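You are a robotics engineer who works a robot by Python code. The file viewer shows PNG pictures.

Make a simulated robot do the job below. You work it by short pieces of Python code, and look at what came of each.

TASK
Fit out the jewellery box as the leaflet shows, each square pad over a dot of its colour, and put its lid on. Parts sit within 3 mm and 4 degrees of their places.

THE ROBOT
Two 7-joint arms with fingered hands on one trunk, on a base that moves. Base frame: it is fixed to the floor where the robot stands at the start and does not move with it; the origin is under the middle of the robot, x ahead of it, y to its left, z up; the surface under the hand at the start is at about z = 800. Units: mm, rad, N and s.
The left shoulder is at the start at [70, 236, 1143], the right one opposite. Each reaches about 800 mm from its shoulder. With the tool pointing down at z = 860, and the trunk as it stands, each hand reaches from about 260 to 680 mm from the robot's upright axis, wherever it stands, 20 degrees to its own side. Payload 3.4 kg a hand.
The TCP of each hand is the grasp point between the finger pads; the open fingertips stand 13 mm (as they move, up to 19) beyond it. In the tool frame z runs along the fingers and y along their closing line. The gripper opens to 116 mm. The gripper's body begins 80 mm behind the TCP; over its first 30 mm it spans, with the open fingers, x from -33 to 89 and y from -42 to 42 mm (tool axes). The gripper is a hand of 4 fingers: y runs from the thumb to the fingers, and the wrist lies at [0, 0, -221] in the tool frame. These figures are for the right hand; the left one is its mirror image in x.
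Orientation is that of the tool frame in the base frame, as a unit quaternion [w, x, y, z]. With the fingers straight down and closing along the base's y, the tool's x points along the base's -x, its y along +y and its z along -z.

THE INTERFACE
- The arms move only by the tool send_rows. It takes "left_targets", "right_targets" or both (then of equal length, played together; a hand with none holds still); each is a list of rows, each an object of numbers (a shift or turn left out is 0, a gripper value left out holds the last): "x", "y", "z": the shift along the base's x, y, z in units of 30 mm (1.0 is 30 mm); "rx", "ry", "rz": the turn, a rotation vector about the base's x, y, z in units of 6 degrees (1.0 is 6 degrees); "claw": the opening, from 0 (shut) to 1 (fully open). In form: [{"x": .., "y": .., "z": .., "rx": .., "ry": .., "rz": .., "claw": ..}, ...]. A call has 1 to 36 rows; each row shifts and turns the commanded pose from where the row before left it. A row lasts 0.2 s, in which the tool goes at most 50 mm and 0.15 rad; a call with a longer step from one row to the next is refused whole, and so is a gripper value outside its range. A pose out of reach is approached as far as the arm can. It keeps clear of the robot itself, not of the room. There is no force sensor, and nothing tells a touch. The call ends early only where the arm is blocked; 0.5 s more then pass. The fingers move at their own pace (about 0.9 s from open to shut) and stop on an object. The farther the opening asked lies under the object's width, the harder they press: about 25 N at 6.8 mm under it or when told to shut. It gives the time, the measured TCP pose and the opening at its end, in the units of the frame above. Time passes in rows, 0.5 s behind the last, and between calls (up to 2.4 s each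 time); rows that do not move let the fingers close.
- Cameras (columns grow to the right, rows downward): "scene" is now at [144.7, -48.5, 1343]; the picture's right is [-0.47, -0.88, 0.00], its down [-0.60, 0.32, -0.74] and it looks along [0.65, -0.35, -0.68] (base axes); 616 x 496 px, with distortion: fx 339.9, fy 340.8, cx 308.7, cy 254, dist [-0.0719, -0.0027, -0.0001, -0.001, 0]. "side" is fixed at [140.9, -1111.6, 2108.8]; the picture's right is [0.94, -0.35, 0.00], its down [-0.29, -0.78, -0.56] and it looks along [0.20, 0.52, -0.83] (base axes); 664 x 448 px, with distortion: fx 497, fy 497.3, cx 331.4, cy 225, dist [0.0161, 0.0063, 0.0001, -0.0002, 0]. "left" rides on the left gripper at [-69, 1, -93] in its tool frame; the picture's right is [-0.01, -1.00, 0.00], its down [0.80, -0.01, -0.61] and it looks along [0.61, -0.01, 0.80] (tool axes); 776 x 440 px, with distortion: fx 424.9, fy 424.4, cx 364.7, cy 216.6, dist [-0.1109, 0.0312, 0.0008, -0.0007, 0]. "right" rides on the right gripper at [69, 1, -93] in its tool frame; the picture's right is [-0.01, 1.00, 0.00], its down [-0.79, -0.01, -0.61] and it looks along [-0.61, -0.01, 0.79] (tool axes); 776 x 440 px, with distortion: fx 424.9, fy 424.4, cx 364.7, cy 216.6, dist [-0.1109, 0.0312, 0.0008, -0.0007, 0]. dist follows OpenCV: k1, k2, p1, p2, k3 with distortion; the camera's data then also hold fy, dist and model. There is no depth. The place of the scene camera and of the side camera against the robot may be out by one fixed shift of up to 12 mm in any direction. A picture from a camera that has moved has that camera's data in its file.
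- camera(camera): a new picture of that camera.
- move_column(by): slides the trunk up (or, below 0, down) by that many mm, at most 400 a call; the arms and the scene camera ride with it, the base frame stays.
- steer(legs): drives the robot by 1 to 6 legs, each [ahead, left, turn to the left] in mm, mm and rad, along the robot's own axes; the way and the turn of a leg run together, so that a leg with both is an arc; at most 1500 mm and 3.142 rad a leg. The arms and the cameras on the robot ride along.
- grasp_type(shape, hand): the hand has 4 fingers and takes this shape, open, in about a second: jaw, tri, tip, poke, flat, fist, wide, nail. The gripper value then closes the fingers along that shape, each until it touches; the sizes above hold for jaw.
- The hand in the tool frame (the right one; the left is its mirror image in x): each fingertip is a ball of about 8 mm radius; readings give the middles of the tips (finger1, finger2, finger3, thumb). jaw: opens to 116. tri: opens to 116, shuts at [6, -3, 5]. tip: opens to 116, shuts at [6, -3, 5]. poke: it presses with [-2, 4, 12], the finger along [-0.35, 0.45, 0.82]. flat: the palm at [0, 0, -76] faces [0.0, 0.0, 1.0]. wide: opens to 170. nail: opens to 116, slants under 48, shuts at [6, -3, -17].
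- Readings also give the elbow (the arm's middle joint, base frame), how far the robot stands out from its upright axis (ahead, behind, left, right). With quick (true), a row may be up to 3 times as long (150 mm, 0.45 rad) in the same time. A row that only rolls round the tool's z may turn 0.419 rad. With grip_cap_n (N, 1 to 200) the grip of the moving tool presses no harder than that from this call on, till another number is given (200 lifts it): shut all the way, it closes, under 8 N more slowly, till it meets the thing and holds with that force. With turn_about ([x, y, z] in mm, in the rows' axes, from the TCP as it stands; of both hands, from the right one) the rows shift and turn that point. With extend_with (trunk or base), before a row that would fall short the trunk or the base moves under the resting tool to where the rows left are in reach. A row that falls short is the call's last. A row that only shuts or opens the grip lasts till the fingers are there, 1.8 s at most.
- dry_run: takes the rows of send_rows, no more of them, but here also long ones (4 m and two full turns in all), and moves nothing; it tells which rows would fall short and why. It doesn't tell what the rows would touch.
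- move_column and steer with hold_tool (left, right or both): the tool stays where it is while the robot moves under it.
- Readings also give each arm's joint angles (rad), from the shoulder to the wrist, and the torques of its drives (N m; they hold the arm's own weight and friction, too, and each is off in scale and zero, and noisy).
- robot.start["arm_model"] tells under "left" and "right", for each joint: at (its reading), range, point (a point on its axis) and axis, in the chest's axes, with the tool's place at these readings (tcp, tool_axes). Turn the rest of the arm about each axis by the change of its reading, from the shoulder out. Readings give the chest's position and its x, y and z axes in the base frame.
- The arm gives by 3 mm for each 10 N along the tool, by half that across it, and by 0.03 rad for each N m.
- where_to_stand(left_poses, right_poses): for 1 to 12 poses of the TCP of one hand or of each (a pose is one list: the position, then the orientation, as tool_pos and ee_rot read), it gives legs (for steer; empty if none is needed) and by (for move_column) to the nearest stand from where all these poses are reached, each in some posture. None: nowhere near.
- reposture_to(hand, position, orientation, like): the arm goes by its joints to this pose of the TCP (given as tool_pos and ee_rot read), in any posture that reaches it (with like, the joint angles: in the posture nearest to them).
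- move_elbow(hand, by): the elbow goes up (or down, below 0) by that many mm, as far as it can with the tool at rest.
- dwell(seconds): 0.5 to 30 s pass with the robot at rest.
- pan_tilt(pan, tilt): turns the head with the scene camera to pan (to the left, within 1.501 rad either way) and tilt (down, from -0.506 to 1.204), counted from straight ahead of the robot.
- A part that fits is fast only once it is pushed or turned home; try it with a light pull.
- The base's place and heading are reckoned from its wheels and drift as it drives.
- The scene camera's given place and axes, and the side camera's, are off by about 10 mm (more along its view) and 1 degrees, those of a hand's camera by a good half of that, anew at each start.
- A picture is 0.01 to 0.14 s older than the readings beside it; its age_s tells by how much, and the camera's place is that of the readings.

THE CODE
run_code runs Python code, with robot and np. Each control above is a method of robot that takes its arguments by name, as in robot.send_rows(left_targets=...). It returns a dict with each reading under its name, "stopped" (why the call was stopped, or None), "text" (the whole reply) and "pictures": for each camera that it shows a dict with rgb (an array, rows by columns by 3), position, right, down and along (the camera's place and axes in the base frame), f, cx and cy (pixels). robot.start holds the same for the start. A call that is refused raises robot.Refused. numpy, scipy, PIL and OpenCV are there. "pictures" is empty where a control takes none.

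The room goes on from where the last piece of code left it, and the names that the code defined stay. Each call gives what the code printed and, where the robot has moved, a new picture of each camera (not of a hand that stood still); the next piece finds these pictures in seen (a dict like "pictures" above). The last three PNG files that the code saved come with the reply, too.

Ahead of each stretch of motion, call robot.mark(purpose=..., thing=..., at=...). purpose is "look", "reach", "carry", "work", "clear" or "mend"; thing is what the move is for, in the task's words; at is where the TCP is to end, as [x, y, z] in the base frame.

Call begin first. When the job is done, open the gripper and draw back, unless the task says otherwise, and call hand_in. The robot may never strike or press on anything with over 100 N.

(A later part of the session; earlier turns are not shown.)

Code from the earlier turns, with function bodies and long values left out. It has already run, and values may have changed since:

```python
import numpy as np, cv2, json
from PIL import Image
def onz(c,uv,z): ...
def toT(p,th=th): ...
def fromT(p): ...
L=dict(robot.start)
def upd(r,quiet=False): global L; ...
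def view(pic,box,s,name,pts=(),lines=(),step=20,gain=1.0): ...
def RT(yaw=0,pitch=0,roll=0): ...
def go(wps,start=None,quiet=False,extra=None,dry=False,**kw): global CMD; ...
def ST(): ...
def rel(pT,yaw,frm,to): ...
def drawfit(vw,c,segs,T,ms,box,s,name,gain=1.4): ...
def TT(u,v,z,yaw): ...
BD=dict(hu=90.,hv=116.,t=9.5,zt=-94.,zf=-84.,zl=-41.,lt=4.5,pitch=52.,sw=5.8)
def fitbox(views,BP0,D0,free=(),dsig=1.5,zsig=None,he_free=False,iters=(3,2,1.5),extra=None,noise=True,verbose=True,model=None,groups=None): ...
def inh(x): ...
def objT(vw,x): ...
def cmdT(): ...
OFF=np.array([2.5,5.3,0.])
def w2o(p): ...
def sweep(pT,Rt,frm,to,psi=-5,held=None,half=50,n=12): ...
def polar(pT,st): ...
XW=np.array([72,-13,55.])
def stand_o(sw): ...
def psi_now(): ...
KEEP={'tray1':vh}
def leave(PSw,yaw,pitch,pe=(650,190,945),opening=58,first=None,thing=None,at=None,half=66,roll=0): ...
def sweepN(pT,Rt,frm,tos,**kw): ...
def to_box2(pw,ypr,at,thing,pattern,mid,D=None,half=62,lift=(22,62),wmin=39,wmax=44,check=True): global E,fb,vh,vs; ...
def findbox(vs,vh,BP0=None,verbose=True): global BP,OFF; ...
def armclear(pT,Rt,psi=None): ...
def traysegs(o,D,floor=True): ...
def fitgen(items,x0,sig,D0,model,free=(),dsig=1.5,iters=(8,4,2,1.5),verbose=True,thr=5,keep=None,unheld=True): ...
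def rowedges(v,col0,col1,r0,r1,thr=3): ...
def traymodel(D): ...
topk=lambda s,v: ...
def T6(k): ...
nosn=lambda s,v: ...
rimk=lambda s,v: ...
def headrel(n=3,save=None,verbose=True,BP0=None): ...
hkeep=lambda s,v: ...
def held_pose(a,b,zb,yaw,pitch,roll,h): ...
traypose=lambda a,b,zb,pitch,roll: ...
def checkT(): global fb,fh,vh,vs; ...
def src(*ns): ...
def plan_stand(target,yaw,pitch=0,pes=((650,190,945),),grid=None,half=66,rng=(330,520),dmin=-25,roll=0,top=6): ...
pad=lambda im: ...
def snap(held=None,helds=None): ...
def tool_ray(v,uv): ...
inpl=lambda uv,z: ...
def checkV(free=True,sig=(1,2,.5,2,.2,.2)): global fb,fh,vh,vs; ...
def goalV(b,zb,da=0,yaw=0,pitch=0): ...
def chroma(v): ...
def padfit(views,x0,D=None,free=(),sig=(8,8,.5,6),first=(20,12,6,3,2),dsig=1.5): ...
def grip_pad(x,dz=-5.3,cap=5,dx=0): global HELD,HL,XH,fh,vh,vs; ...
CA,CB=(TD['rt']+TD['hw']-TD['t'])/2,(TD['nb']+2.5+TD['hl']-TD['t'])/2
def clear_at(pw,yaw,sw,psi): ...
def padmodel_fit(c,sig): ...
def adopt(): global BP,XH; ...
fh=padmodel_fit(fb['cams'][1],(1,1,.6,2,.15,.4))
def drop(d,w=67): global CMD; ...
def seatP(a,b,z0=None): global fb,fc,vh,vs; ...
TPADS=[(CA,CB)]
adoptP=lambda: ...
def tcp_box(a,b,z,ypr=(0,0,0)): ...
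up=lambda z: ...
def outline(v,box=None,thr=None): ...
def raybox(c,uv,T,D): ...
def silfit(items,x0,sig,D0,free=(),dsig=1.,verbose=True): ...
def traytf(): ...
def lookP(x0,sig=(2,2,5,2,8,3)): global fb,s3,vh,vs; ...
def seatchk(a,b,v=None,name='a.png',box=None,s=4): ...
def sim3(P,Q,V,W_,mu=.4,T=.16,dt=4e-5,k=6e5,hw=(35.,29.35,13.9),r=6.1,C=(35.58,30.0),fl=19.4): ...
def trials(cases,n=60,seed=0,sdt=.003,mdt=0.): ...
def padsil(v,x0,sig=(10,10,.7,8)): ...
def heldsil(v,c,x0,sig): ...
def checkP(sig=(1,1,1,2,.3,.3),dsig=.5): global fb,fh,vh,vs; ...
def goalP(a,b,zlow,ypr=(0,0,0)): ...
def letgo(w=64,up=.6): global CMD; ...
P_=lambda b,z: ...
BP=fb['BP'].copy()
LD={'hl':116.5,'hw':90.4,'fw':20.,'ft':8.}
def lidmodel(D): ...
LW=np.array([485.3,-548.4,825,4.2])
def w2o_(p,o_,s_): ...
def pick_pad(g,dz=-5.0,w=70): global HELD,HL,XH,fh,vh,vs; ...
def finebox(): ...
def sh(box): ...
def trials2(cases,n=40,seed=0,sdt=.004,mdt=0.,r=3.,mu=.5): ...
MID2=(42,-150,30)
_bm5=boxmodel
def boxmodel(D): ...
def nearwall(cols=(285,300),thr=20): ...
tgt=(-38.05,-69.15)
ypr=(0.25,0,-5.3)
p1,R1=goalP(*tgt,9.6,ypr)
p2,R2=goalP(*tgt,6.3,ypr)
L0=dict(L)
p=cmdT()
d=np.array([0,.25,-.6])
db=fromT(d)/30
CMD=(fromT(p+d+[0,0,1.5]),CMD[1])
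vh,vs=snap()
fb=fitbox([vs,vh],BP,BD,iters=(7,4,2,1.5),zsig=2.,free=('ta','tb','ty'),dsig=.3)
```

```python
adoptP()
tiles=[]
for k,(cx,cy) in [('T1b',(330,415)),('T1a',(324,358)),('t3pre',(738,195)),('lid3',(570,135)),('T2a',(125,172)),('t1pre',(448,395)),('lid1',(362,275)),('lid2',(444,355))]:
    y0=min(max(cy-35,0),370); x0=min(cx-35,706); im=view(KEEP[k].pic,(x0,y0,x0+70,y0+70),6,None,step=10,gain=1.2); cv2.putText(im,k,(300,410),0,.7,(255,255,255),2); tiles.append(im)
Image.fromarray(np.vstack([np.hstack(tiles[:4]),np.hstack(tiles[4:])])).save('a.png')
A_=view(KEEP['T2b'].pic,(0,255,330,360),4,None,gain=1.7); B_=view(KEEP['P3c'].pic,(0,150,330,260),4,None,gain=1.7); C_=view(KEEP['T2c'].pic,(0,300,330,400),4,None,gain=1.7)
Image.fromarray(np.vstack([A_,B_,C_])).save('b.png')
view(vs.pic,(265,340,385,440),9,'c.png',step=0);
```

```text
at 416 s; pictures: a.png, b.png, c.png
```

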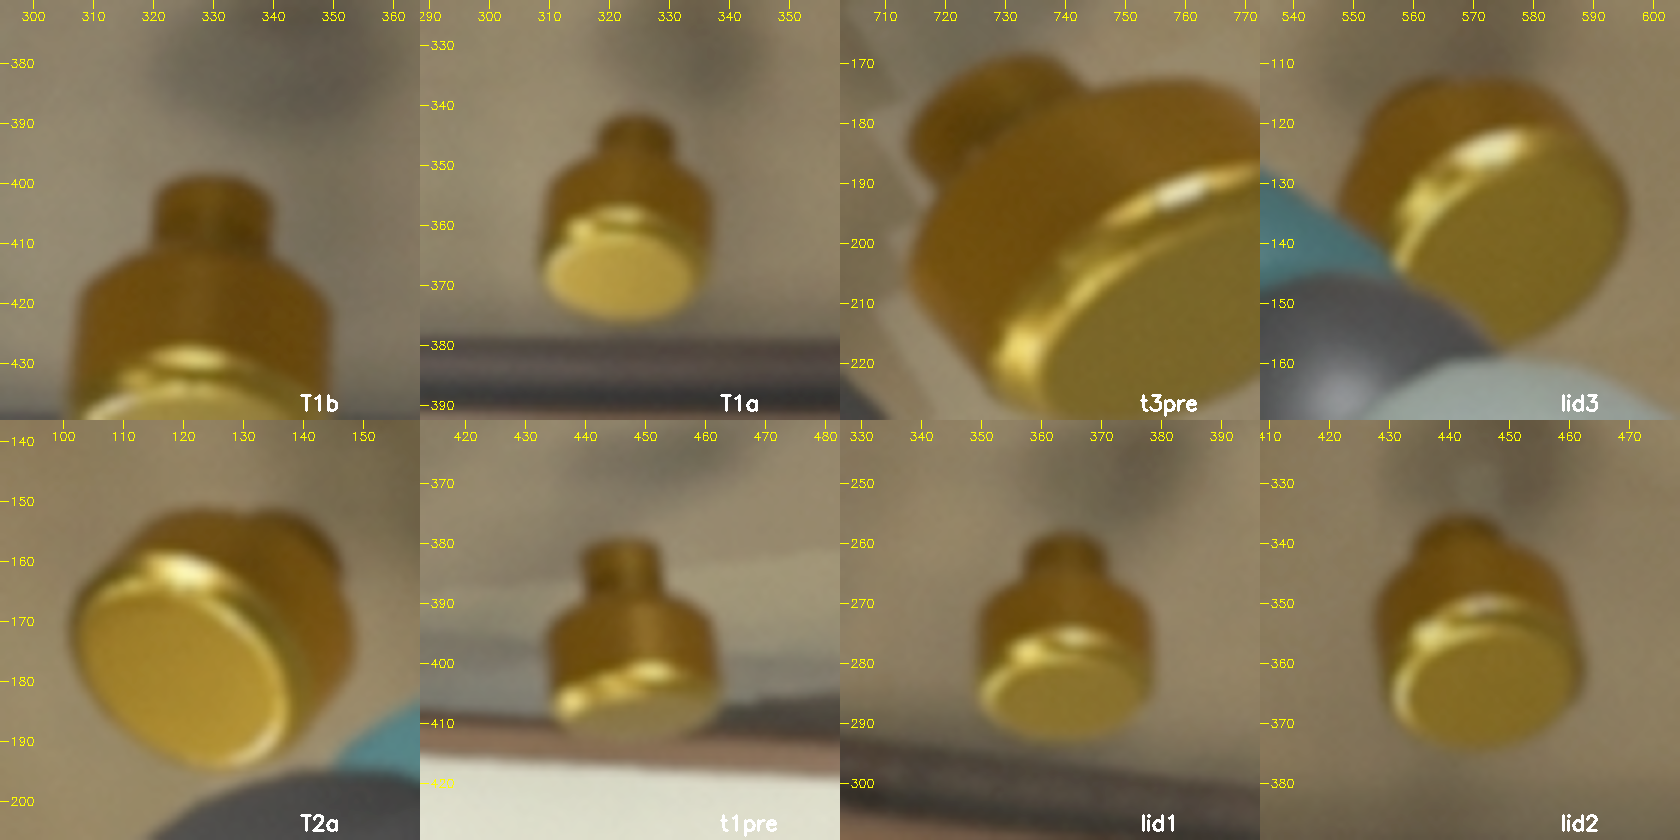

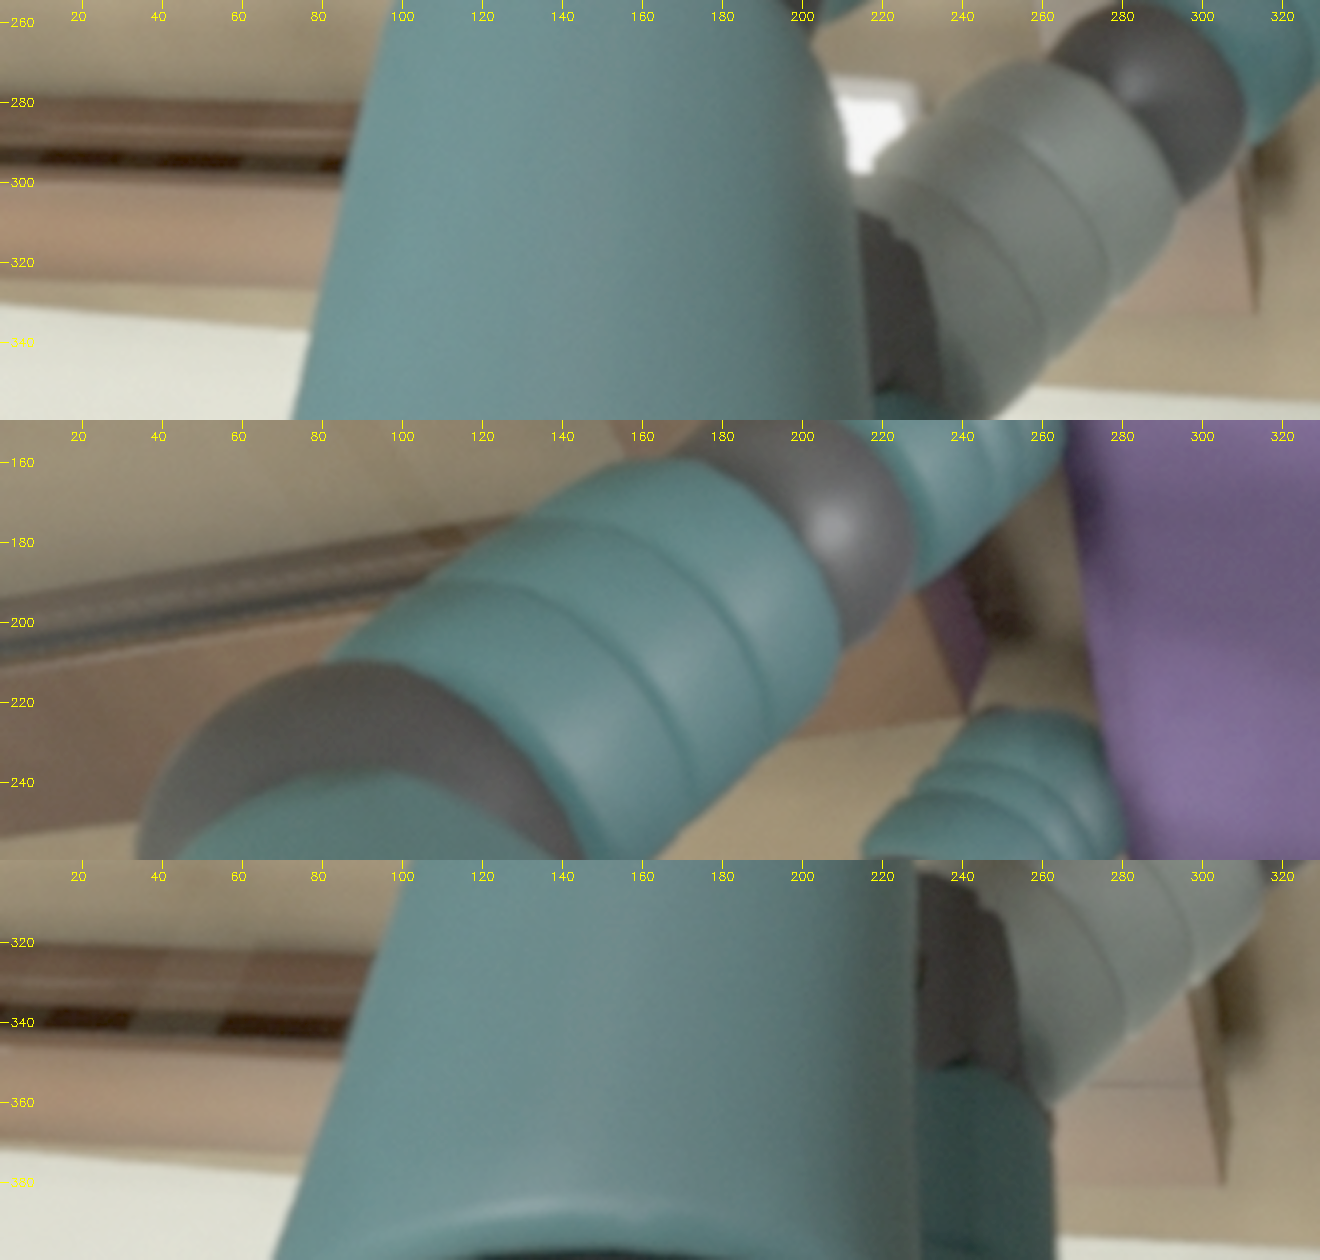

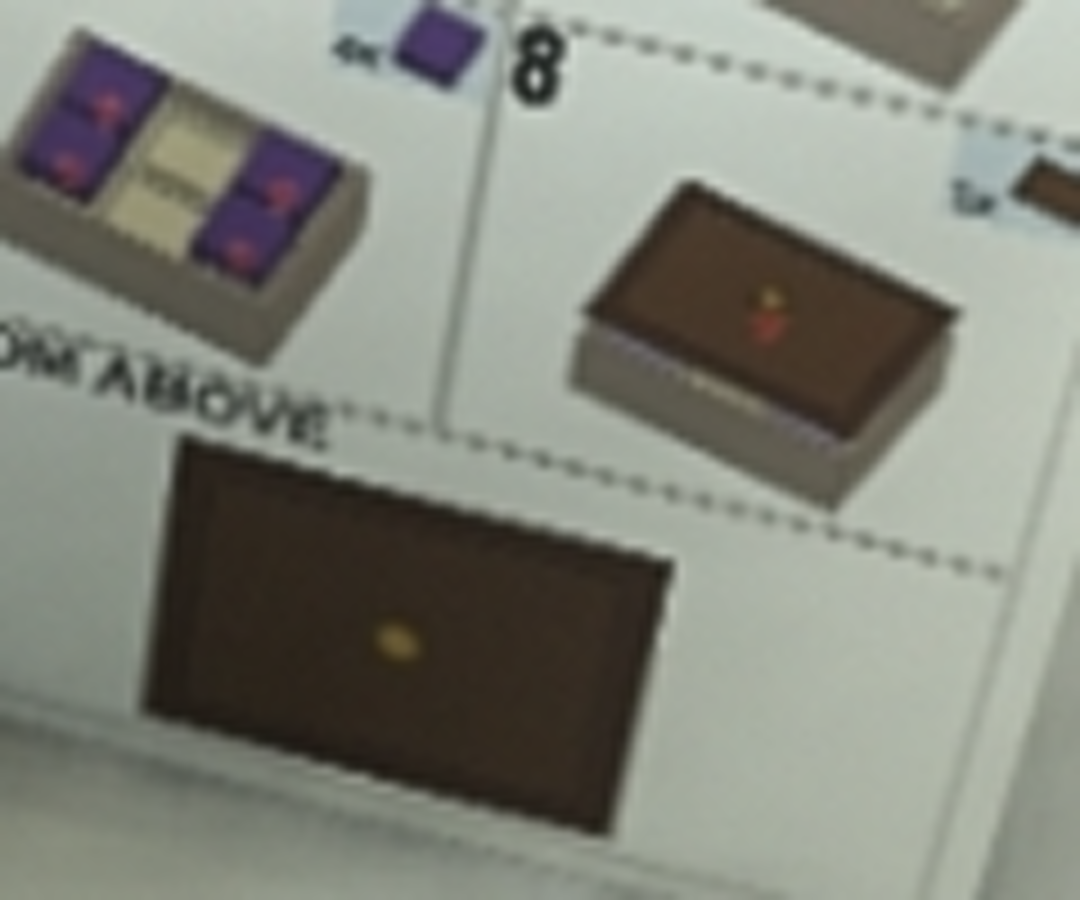

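```python
print(list(KEEP.keys()))
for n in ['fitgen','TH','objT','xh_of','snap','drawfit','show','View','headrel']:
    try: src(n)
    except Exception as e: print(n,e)
print(LW,LD,BD,ST(),OFF)
```

```text
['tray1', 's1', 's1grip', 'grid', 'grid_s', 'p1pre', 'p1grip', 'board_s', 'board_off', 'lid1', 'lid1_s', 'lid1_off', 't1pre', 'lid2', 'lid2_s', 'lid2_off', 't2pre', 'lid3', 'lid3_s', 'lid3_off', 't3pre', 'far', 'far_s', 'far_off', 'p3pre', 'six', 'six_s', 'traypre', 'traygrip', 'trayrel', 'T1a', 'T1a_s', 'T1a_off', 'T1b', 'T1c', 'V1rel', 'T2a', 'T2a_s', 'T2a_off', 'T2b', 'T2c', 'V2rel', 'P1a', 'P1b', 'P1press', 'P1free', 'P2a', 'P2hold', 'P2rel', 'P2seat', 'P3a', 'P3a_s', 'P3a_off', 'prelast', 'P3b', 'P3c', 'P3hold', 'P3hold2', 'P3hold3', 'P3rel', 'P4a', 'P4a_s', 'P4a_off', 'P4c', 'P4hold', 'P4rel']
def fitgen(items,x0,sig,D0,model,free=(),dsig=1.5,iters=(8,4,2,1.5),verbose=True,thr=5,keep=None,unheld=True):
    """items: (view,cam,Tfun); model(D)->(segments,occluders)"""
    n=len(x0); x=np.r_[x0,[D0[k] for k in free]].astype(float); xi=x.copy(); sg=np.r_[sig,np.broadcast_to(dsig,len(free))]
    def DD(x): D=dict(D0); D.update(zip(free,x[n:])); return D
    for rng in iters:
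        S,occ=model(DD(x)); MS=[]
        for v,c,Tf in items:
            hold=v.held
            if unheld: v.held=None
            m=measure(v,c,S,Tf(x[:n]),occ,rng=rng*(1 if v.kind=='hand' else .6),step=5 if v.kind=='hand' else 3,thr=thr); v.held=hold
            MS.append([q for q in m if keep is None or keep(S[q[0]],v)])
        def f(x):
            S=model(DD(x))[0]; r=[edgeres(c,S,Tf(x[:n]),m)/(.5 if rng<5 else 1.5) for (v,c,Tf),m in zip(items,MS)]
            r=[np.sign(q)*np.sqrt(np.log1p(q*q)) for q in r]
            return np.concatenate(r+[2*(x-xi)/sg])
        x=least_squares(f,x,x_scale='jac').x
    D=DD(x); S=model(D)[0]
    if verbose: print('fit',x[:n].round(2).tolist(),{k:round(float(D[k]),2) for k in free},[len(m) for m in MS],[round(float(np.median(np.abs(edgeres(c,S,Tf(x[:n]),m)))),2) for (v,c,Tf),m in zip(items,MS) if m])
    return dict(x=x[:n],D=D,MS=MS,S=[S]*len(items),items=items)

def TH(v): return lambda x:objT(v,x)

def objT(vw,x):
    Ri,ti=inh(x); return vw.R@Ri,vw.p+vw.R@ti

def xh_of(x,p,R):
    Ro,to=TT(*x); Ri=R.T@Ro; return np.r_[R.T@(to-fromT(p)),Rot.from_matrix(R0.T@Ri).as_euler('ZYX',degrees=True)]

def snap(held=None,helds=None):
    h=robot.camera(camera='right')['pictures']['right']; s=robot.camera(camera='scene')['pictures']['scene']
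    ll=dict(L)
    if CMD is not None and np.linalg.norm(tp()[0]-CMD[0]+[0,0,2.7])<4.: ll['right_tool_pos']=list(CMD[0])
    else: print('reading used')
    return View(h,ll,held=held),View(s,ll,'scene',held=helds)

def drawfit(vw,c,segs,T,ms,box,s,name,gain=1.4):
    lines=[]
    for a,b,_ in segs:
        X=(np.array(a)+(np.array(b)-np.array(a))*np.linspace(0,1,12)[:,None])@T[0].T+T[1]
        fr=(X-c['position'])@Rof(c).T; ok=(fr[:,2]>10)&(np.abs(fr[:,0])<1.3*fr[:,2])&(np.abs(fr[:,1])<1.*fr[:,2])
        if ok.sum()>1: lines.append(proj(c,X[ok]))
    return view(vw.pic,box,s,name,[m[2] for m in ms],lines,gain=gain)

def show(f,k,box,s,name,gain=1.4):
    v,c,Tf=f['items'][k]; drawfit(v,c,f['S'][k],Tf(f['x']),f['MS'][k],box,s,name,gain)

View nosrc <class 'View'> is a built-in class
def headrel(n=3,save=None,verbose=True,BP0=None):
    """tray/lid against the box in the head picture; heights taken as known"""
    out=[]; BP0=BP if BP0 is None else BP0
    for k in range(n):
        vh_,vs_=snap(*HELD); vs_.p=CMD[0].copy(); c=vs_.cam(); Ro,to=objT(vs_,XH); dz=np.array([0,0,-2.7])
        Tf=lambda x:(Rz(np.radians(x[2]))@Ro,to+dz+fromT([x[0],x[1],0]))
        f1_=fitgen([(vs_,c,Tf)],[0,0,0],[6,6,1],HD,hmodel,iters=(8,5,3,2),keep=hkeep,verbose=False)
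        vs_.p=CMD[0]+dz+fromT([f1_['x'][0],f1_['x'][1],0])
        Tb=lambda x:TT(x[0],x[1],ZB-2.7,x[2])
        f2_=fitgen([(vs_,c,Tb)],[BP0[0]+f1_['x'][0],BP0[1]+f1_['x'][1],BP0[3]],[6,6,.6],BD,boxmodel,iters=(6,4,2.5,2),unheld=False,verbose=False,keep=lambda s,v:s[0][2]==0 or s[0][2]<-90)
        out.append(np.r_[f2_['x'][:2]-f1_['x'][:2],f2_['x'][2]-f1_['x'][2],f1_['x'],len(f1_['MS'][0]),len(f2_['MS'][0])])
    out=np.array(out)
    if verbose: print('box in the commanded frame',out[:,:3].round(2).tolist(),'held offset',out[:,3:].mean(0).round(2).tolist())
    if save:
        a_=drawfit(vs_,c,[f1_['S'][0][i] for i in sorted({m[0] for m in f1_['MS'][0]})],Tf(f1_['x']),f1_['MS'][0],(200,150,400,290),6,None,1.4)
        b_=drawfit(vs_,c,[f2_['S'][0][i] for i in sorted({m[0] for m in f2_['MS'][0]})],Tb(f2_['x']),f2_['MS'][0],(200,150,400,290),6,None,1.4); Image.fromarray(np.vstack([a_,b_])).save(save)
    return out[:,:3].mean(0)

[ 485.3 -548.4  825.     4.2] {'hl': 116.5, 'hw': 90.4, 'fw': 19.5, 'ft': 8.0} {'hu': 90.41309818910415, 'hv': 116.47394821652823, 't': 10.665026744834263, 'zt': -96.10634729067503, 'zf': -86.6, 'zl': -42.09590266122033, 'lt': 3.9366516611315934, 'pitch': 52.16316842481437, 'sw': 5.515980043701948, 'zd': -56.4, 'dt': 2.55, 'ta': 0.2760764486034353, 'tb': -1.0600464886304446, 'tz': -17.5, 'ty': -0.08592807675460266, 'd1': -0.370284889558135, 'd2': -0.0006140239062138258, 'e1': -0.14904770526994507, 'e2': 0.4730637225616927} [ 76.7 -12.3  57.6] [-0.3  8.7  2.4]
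at 416 s; pictures: none, as the robot has not moved
```

```python
from PIL import Image
ims=[]
for k in ['T1a','T1b','t3pre','lid3','T2a','lid1','lid2','P3a','P4a']:
    v=KEEP[k]; 
    print(k,type(v),getattr(v,'kind',None), toT(v.p).round(1) if hasattr(v,'p') else None)
    ims.append(v.pic['rgb'])
a=np.vstack([np.hstack(ims[0:2]),np.hstack(ims[2:4]),np.hstack(ims[4:6]),np.hstack(ims[6:8])])
Image.fromarray(a).save('/tmp/a.png')
print([k for k in dir(KEEP['T1a']) if not k.startswith('_')])
```

```text
T1a <class 'View'> hand [ 509.4 -301.   945. ]
T1b <class 'View'> hand [ 500.7 -374.9  852.8]
t3pre <class 'View'> hand [ 332.3 -500.3  873.1]
lid3 <class 'View'> hand [ 381.6 -491.3  945. ]
T2a <class 'View'> hand [ 628.7 -470.   945. ]
lid1 <class 'View'> hand [ 434.4 -357.8  945. ]
lid2 <class 'View'> hand [ 421.2 -377.3  945. ]
P3a <class 'View'> hand [ 557.1 -380.8  945. ]
P4a <class 'View'> hand [ 645.6 -560.4  945. ]
['R', 'cam', 'caps', 'held', 'hidden', 'im', 'kind', 'll', 'p', 'pic']
at 416 s; pictures: a.png
```

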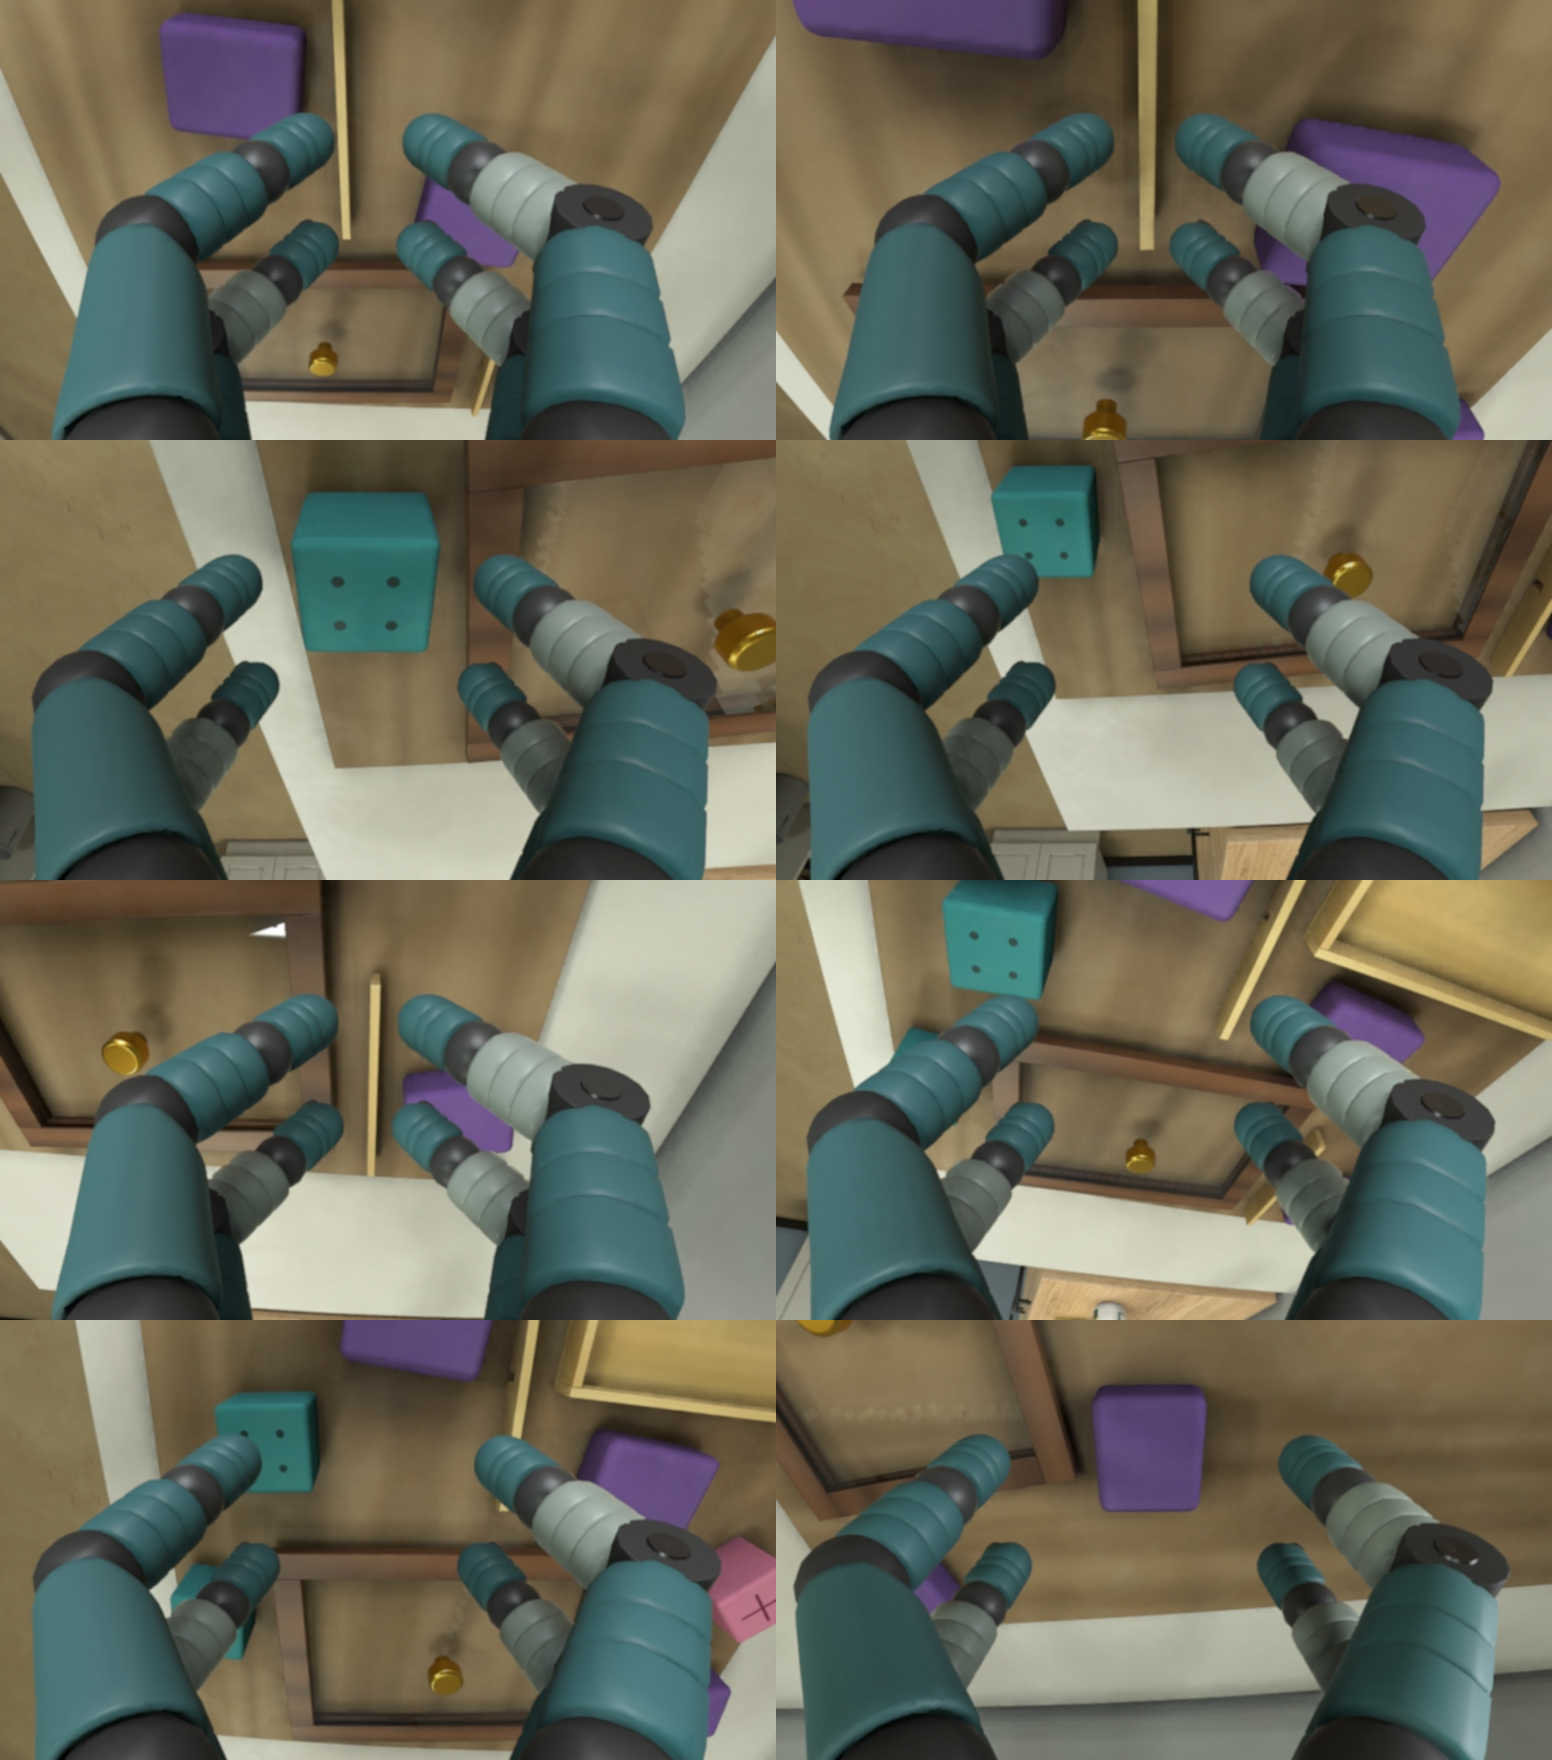

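```python
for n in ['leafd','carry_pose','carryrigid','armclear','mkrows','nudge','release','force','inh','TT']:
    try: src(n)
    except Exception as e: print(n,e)
sc=robot.camera(camera='scene')['pictures']['scene']; sd=robot.camera(camera='side')['pictures']['side']; hh=robot.camera(camera='right')['pictures']['right']
Image.fromarray(sc['rgb']).resize((1232,992),Image.LANCZOS).save('/tmp/a.png'); Image.fromarray(sd['rgb']).resize((1328,896),Image.LANCZOS).save('/tmp/b.png'); Image.fromarray(hh['rgb']).save('/tmp/c.png')
```

```text
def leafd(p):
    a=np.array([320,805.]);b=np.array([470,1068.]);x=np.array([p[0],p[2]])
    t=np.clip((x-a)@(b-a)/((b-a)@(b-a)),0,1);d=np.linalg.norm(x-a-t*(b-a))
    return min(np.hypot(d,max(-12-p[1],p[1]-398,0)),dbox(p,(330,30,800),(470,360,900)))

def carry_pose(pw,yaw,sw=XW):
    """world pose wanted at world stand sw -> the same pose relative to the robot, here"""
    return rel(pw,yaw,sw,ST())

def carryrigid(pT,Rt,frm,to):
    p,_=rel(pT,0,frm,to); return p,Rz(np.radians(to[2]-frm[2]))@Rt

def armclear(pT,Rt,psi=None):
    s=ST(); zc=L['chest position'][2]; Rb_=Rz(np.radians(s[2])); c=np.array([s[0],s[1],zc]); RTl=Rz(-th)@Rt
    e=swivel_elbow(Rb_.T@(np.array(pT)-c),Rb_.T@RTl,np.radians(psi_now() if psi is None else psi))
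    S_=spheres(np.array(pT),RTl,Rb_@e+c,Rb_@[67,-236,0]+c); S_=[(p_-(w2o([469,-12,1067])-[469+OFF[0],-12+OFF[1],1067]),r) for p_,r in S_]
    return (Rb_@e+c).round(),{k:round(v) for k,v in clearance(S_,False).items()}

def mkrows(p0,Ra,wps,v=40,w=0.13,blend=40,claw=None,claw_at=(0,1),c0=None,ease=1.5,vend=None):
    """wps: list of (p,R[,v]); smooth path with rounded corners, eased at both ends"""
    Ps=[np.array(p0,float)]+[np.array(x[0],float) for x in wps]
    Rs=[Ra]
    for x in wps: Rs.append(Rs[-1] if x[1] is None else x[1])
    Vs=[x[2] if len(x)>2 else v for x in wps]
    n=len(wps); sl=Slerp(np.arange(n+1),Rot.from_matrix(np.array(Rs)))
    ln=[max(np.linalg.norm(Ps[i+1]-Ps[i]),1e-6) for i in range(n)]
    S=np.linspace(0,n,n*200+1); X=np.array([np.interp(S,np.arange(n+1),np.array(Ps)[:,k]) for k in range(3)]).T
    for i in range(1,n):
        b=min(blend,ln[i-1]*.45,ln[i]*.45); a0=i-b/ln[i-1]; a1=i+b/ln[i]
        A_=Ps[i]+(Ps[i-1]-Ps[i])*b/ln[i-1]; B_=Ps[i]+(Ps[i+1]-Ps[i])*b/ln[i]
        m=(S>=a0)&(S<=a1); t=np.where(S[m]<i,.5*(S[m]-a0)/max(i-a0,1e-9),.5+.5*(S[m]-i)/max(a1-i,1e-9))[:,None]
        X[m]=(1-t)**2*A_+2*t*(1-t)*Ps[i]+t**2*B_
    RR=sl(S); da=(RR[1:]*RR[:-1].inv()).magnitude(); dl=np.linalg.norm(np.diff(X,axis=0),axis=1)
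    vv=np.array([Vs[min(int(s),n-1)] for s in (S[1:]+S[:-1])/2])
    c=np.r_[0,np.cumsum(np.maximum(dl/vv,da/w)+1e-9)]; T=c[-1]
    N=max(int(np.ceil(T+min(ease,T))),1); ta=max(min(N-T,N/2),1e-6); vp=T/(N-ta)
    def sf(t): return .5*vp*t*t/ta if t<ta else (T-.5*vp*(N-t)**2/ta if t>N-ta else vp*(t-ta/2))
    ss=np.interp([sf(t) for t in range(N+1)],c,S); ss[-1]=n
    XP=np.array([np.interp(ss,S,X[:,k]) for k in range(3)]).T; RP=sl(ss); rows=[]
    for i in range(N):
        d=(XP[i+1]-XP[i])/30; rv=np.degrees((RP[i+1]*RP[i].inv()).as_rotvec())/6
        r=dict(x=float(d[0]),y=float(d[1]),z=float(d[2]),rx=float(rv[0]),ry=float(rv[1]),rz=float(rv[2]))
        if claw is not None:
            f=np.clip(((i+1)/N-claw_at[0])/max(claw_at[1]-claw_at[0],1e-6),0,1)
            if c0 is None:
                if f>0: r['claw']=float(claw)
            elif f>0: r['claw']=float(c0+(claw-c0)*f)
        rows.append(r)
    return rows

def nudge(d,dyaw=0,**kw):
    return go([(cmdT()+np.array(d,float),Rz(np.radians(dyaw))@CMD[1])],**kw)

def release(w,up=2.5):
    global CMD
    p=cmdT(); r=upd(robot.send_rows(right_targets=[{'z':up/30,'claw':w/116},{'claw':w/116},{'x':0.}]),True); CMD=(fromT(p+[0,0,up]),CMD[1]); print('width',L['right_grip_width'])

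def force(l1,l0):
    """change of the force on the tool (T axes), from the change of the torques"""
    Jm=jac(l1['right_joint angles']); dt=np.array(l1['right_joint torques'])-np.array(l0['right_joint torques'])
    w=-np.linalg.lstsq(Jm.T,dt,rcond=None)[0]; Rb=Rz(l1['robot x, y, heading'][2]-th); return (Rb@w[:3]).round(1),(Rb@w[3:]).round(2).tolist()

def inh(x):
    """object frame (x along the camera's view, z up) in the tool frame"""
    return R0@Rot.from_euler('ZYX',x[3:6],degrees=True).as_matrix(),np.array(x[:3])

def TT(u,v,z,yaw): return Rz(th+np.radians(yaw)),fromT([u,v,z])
at 416 s; pictures: a.png, b.png, c.png
```

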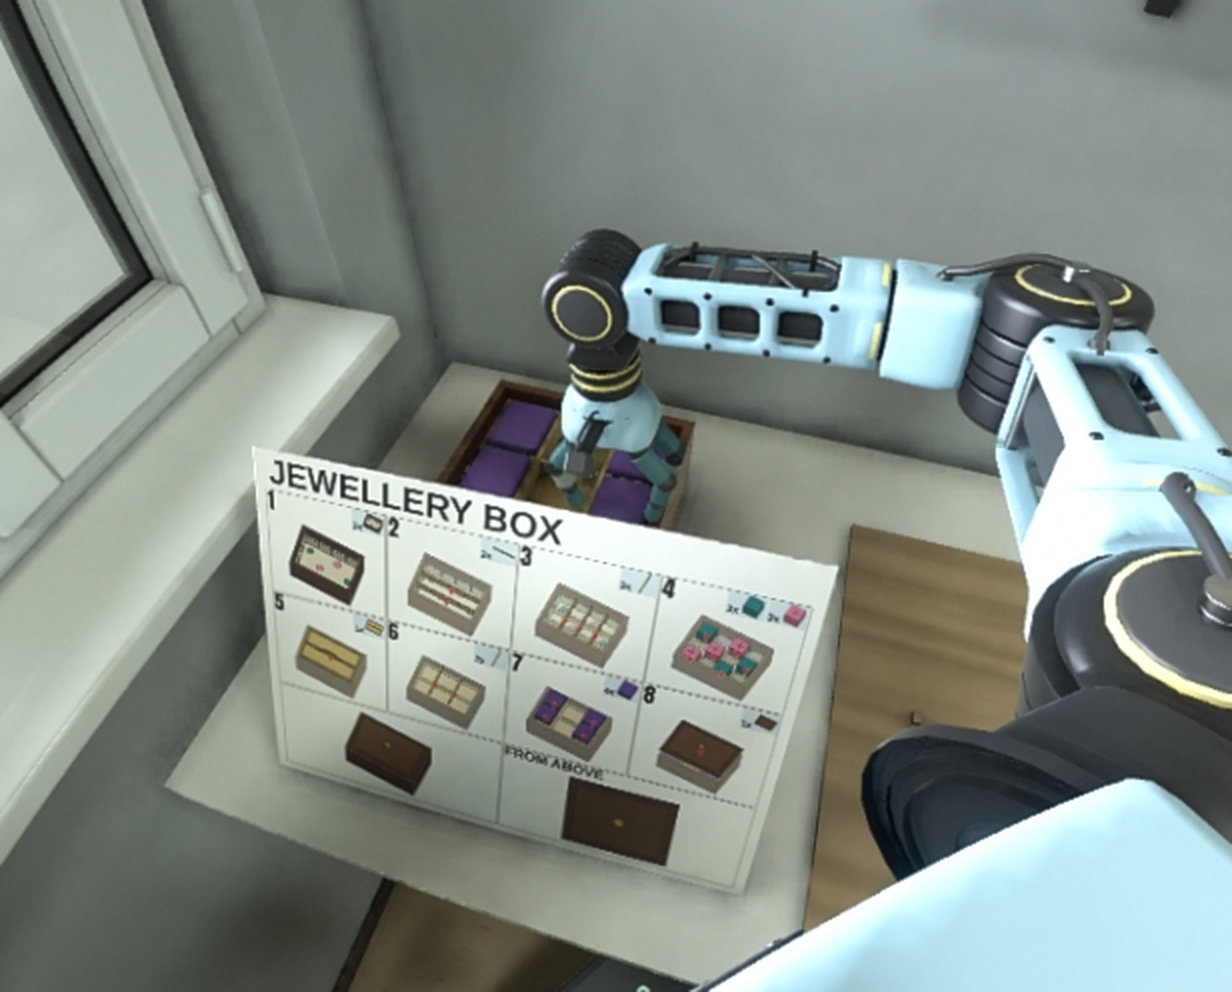

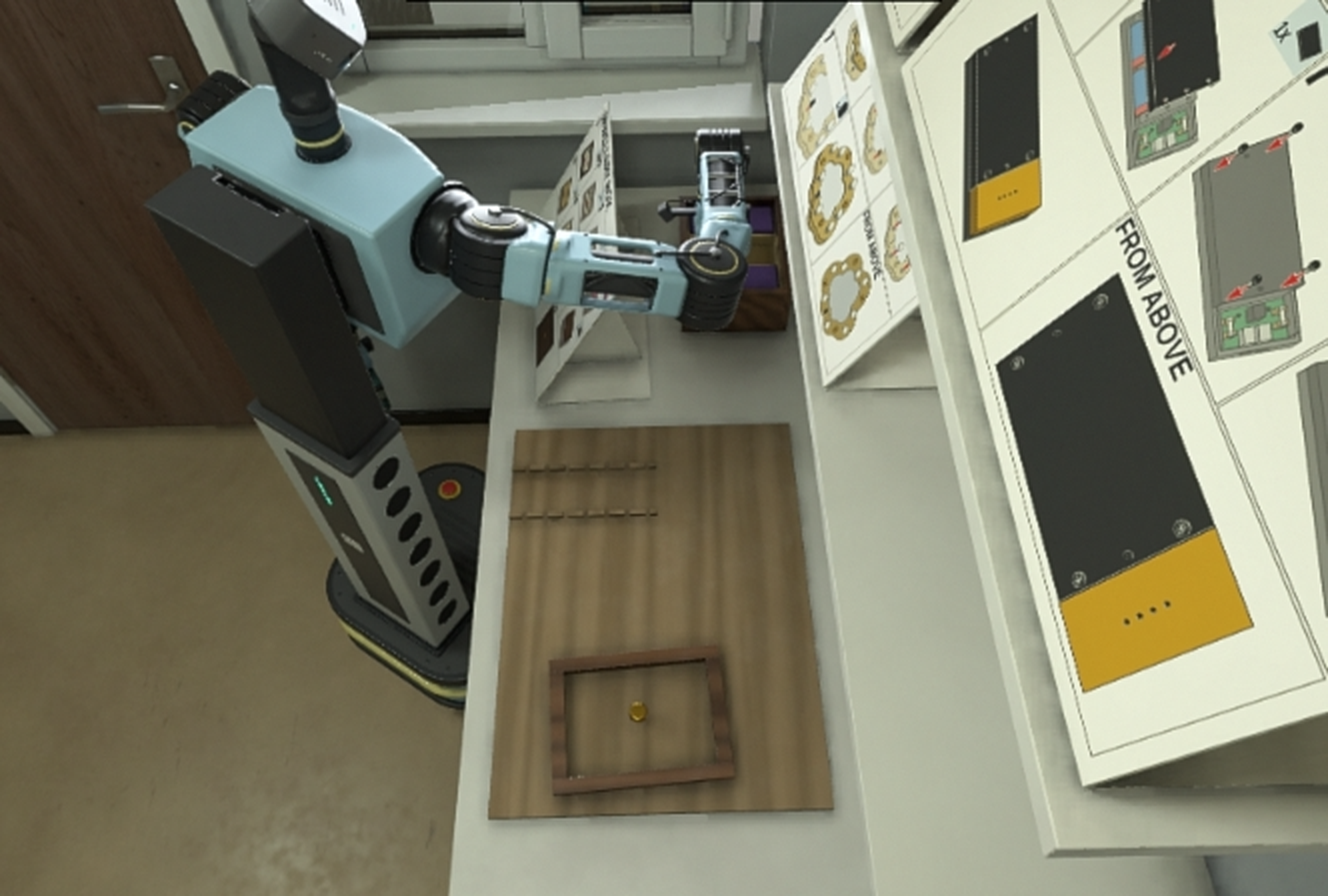

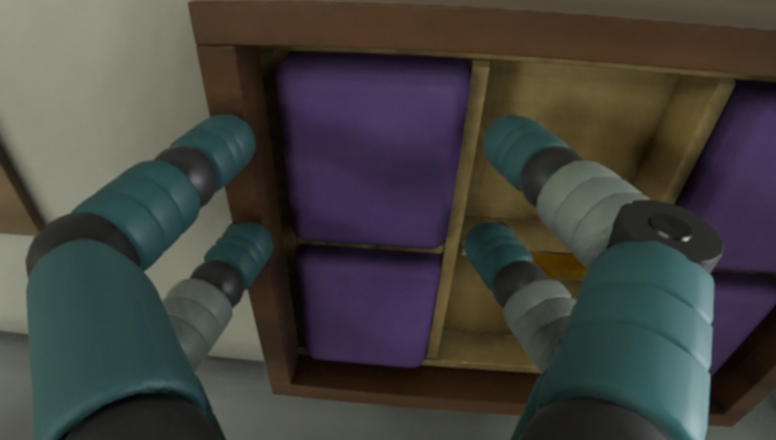

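```python
v=KEEP['T1c']; c=v.cam(); S,_=lidmodel(LD); ims=[]
for yw in (0,35,54,90):
    ims.append(drawfit(v,c,S,objT(v,[0,0,20,yw,0,0]),[],(0,0,776,440),1,None,1.2))
Image.fromarray(np.vstack([np.hstack(ims[:2]),np.hstack(ims[2:])])).save('/tmp/a.png')
grid=[(u,v_,h) for u in (0,20,40,60) for v_ in (-240,-220,-200,-180,-160) for h in (0,5,10,15,20)]
o=plan_stand((485,-548,850),-50,grid=grid,pes=((650,190,945),(620,200,945)),half=66)
print(L['right_joint angles'],psi_now(),cmdT(),L['right_fingertips'])
```

```text
(443, [20, -160, 0], (650, 190, 945), {'leaf': 87, 'wall': 100, 'shelf': 66, 'box': 32, 'lowshelf': 27, 'sill': 108}, [513.0, -506.0, 945.0], (426, -21))
(453, [20, -180, 0], (650, 190, 945), {'leaf': 87, 'wall': 98, 'shelf': 66, 'box': 32, 'lowshelf': 25, 'sill': 115}, [513.0, -526.0, 945.0], (419, -18))
(455, [0, -160, 0], (650, 190, 945), {'leaf': 87, 'wall': 104, 'shelf': 66, 'box': 32, 'lowshelf': 31, 'sill': 110}, [493.0, -506.0, 945.0], (445, -20))
(467, [0, -180, 0], (650, 190, 945), {'leaf': 87, 'wall': 103, 'shelf': 66, 'box': 32, 'lowshelf': 29, 'sill': 116}, [493.0, -526.0, 945.0], (438, -18))
(470, [0, -180, 5], (650, 190, 945), {'leaf': 87, 'wall': 106, 'shelf': 66, 'box': 32, 'lowshelf': 31, 'sill': 120}, [522.0, -482.0, 945.0], (421, -24))
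(470, [20, -200, 0], (620, 200, 945), {'leaf': 58, 'wall': 121, 'shelf': 66, 'box': 32, 'lowshelf': 23, 'sill': 119}, [504.0, -516.0, 945.0], (413, -16))
[1.19, 1.073, -1.367, 1.672, 1.386, -1.546, -0.019] -3.0000000000000004 [605.1 205.8 910.5] [[19.0, 38.9, 4.7], [-19.1, 38.7, 5.3], [-18.2, -39.0, 5.2], [19.0, -38.7, 3.8]]
at 416 s; pictures: a.png
```

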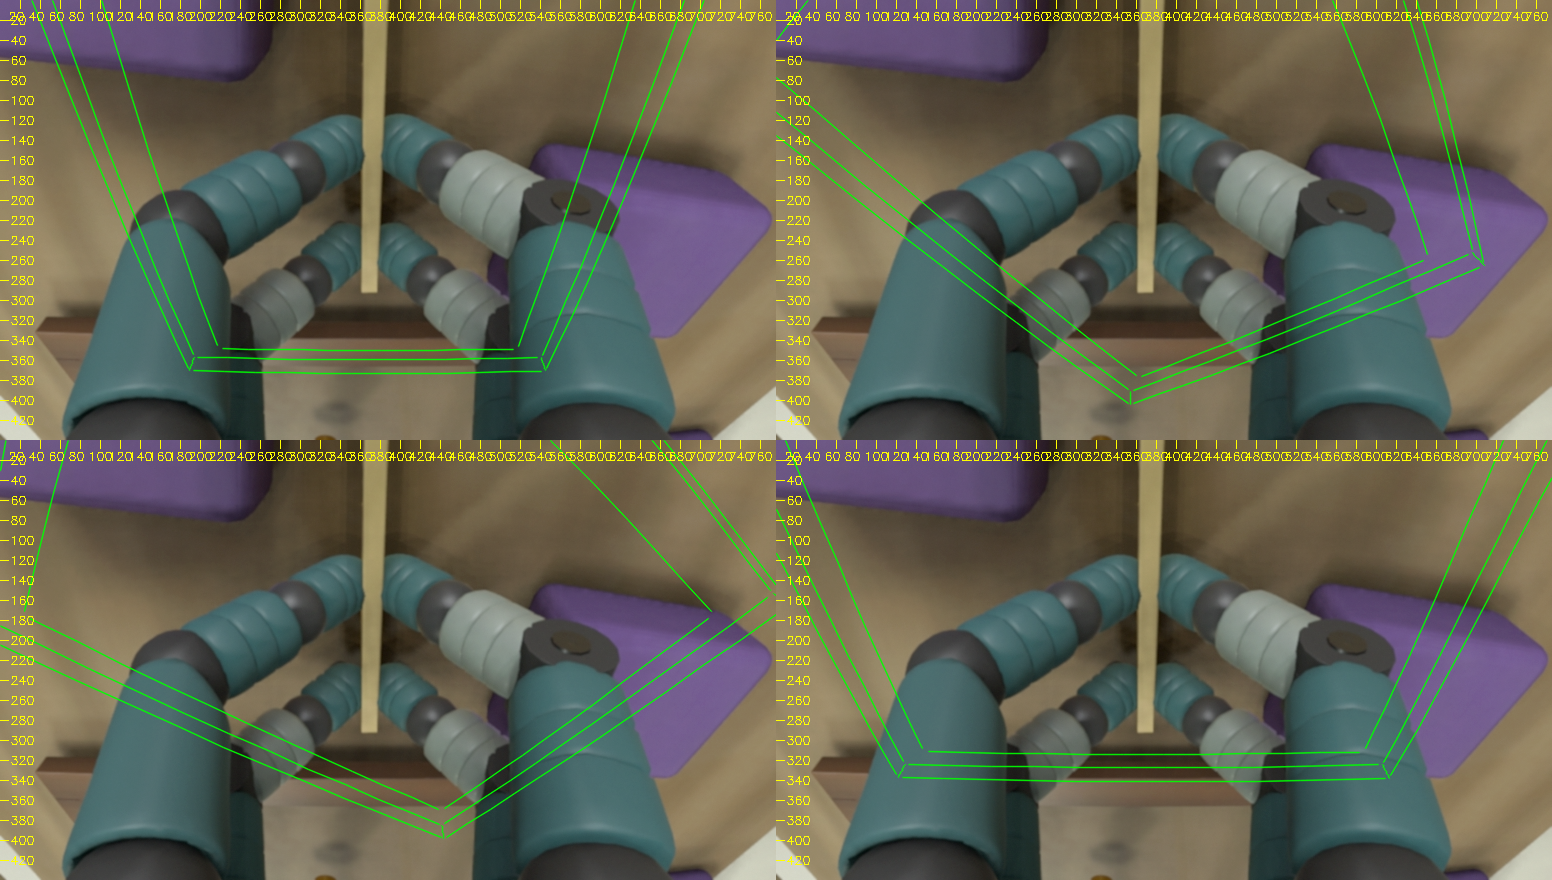

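```python
def lidHL(x):
    Ri,ti=inh(x); P=[]
    for a in np.linspace(-116.5,116.5,7):
        for b in np.linspace(-90.4,90.4,5):
            if abs(a)>116 or abs(b)>90: P+=[Ri@[a,b,0]+ti,Ri@[a,b,-12]+ti]
    return [tuple(p) for p in P]
HLt=lidHL([6,-3,20,54,0,0])
for sw in [(0,-180,0),(20,-160,0),(0,-160,0),(0,-180,5)]:
    for pw in [(648,240,962),(630,225,962),(615,215,962)]:
        pc,yc=rel(pw,35,XW,sw); A=stand_o(sw); pc=pc+[OFF[0],OFF[1],0]
        pc2,yc2=rel(pw,35,XW,A)
        print(sw,pw,pc2.round(),round(yc2),polar(pc2,A),sweep(pc2,RT(yc2),A,stand_o(XW),psi=-6,held=HLt,half=60,n=15),sweepN(pc2,RT(yc2),A,[stand_o(MID2),stand_o(XW)],psi=-6,held=HLt,half=60)['wall'])
```

```text
(0, -180, 0) (648, 240, 962) [ 551. -475.  962.] -18 (479, -11) {'leaf': 75, 'wall': 35, 'shelf': 49, 'box': 28, 'lowshelf': 33, 'sill': 110} 50
(0, -180, 0) (630, 225, 962) [ 528. -470.  962.] -18 (456, -11) {'leaf': 58, 'wall': 57, 'shelf': 49, 'box': 28, 'lowshelf': 33, 'sill': 110} 72
(0, -180, 0) (615, 215, 962) [ 511. -464.  962.] -18 (438, -10) {'leaf': 46, 'wall': 74, 'shelf': 49, 'box': 28, 'lowshelf': 33, 'sill': 110} 90
(20, -160, 0) (648, 240, 962) [ 571. -455.  962.] -18 (479, -11) {'leaf': 75, 'wall': 27, 'shelf': 49, 'box': 28, 'lowshelf': 30, 'sill': 102} 50
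(20, -160, 0) (630, 225, 962) [ 548. -450.  962.] -18 (456, -11) {'leaf': 58, 'wall': 50, 'shelf': 49, 'box': 28, 'lowshelf': 30, 'sill': 102} 72
(20, -160, 0) (615, 215, 962) [ 531. -444.  962.] -18 (438, -10) {'leaf': 46, 'wall': 68, 'shelf': 49, 'box': 28, 'lowshelf': 30, 'sill': 102} 90
(0, -160, 0) (648, 240, 962) [ 551. -455.  962.] -18 (479, -11) {'leaf': 75, 'wall': 37, 'shelf': 49, 'box': 28, 'lowshelf': 34, 'sill': 104} 50
(0, -160, 0) (630, 225, 962) [ 528. -450.  962.] -18 (456, -11) {'leaf': 58, 'wall': 59, 'shelf': 49, 'box': 28, 'lowshelf': 34, 'sill': 104} 72
(0, -160, 0) (615, 215, 962) [ 511. -444.  962.] -18 (438, -10) {'leaf': 46, 'wall': 77, 'shelf': 49, 'box': 28, 'lowshelf': 34, 'sill': 104} 90
(0, -180, 5) (648, 240, 962) [ 575. -426.  962.] -13 (479, -11) {'leaf': 75, 'wall': 39, 'shelf': 49, 'box': 28, 'lowshelf': 34, 'sill': 113} 50
(0, -180, 5) (630, 225, 962) [ 552. -423.  962.] -13 (456, -11) {'leaf': 58, 'wall': 62, 'shelf': 49, 'box': 28, 'lowshelf': 34, 'sill': 113} 72
(0, -180, 5) (615, 215, 962) [ 534. -418.  962.] -13 (438, -10) {'leaf': 46, 'wall': 79, 'shelf': 49, 'box': 28, 'lowshelf': 34, 'sill': 113} 90
at 416 s; pictures: none, as the robot has not moved
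```

```python
p=cmdT()
robot.mark(purpose='clear',thing='purple pad',at=[float(q) for q in fromT([650,190,945])])
vs=leave((0,-180,0),-50,0,pe=(650,190,945),opening=62,first=[(p+[0,0,14],None,16),(p+[8,-3,30],None,30)],thing='lid',at=(485,-548,842),half=66)
vh,vs=snap(); KEEP['L0']=vh; KEEP['L0_s']=vs; KEEP['L0_off']=(OFF.copy(),ST().copy())
print(cmdT(),w2o(LW[:3]),psi_now(),L['right_joint angles'])
```

```text
plan {'leaf': 87, 'wall': 103, 'shelf': 66, 'box': 32, 'lowshelf': 29, 'sill': 116} [ 493.3 -526.2  945. ] (438, -18)
t 417.2 right T [651.5 189.4 944. ] ypr [ 5.5  0.6 -0.2] w 62.0 elbowT [ 584.  -107.3 1184.7] q [1.211, 1.196, -1.295, 1.648, 1.443, -1.522, -0.225] base [67.6, -38.3, 0.649] chest z 1222.9
  err [ 1.5 -0.6 -1. ] tips [[19.0, 38.9, 4.7], [-19.1, 38.7, 5.3], [-18.2, -39.0, 5.2], [19.0, -38.7, 3.8]]
sweep {'leaf': 87, 'wall': 103, 'shelf': 54, 'box': 32, 'lowshelf': 29, 'sill': 116}
t 420.2 right T [ 491.  -531.3  943.7] ypr [-50.1   0.5  -0.1] w 62.0 elbowT [ 207.8 -646.3 1185.4] q [1.211, 1.196, -1.295, 1.651, 1.443, -1.524, -0.222] base [-59.7, -163.2, -0.325] chest z 1222.8
stand [   0.9 -173.8    1.8]
  err [ 0.5  3.  -1.3]
OFF [1.71, -0.72, 2.15, 5.08] 343 mad 0.15
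[ 491.  -531.3  945. ] [ 500.7 -530.6  825. ] -3.0000000000000004 [1.211, 1.196, -1.295, 1.651, 1.443, -1.524, -0.222]
at 420 s; pictures: scene, right, left, side
```

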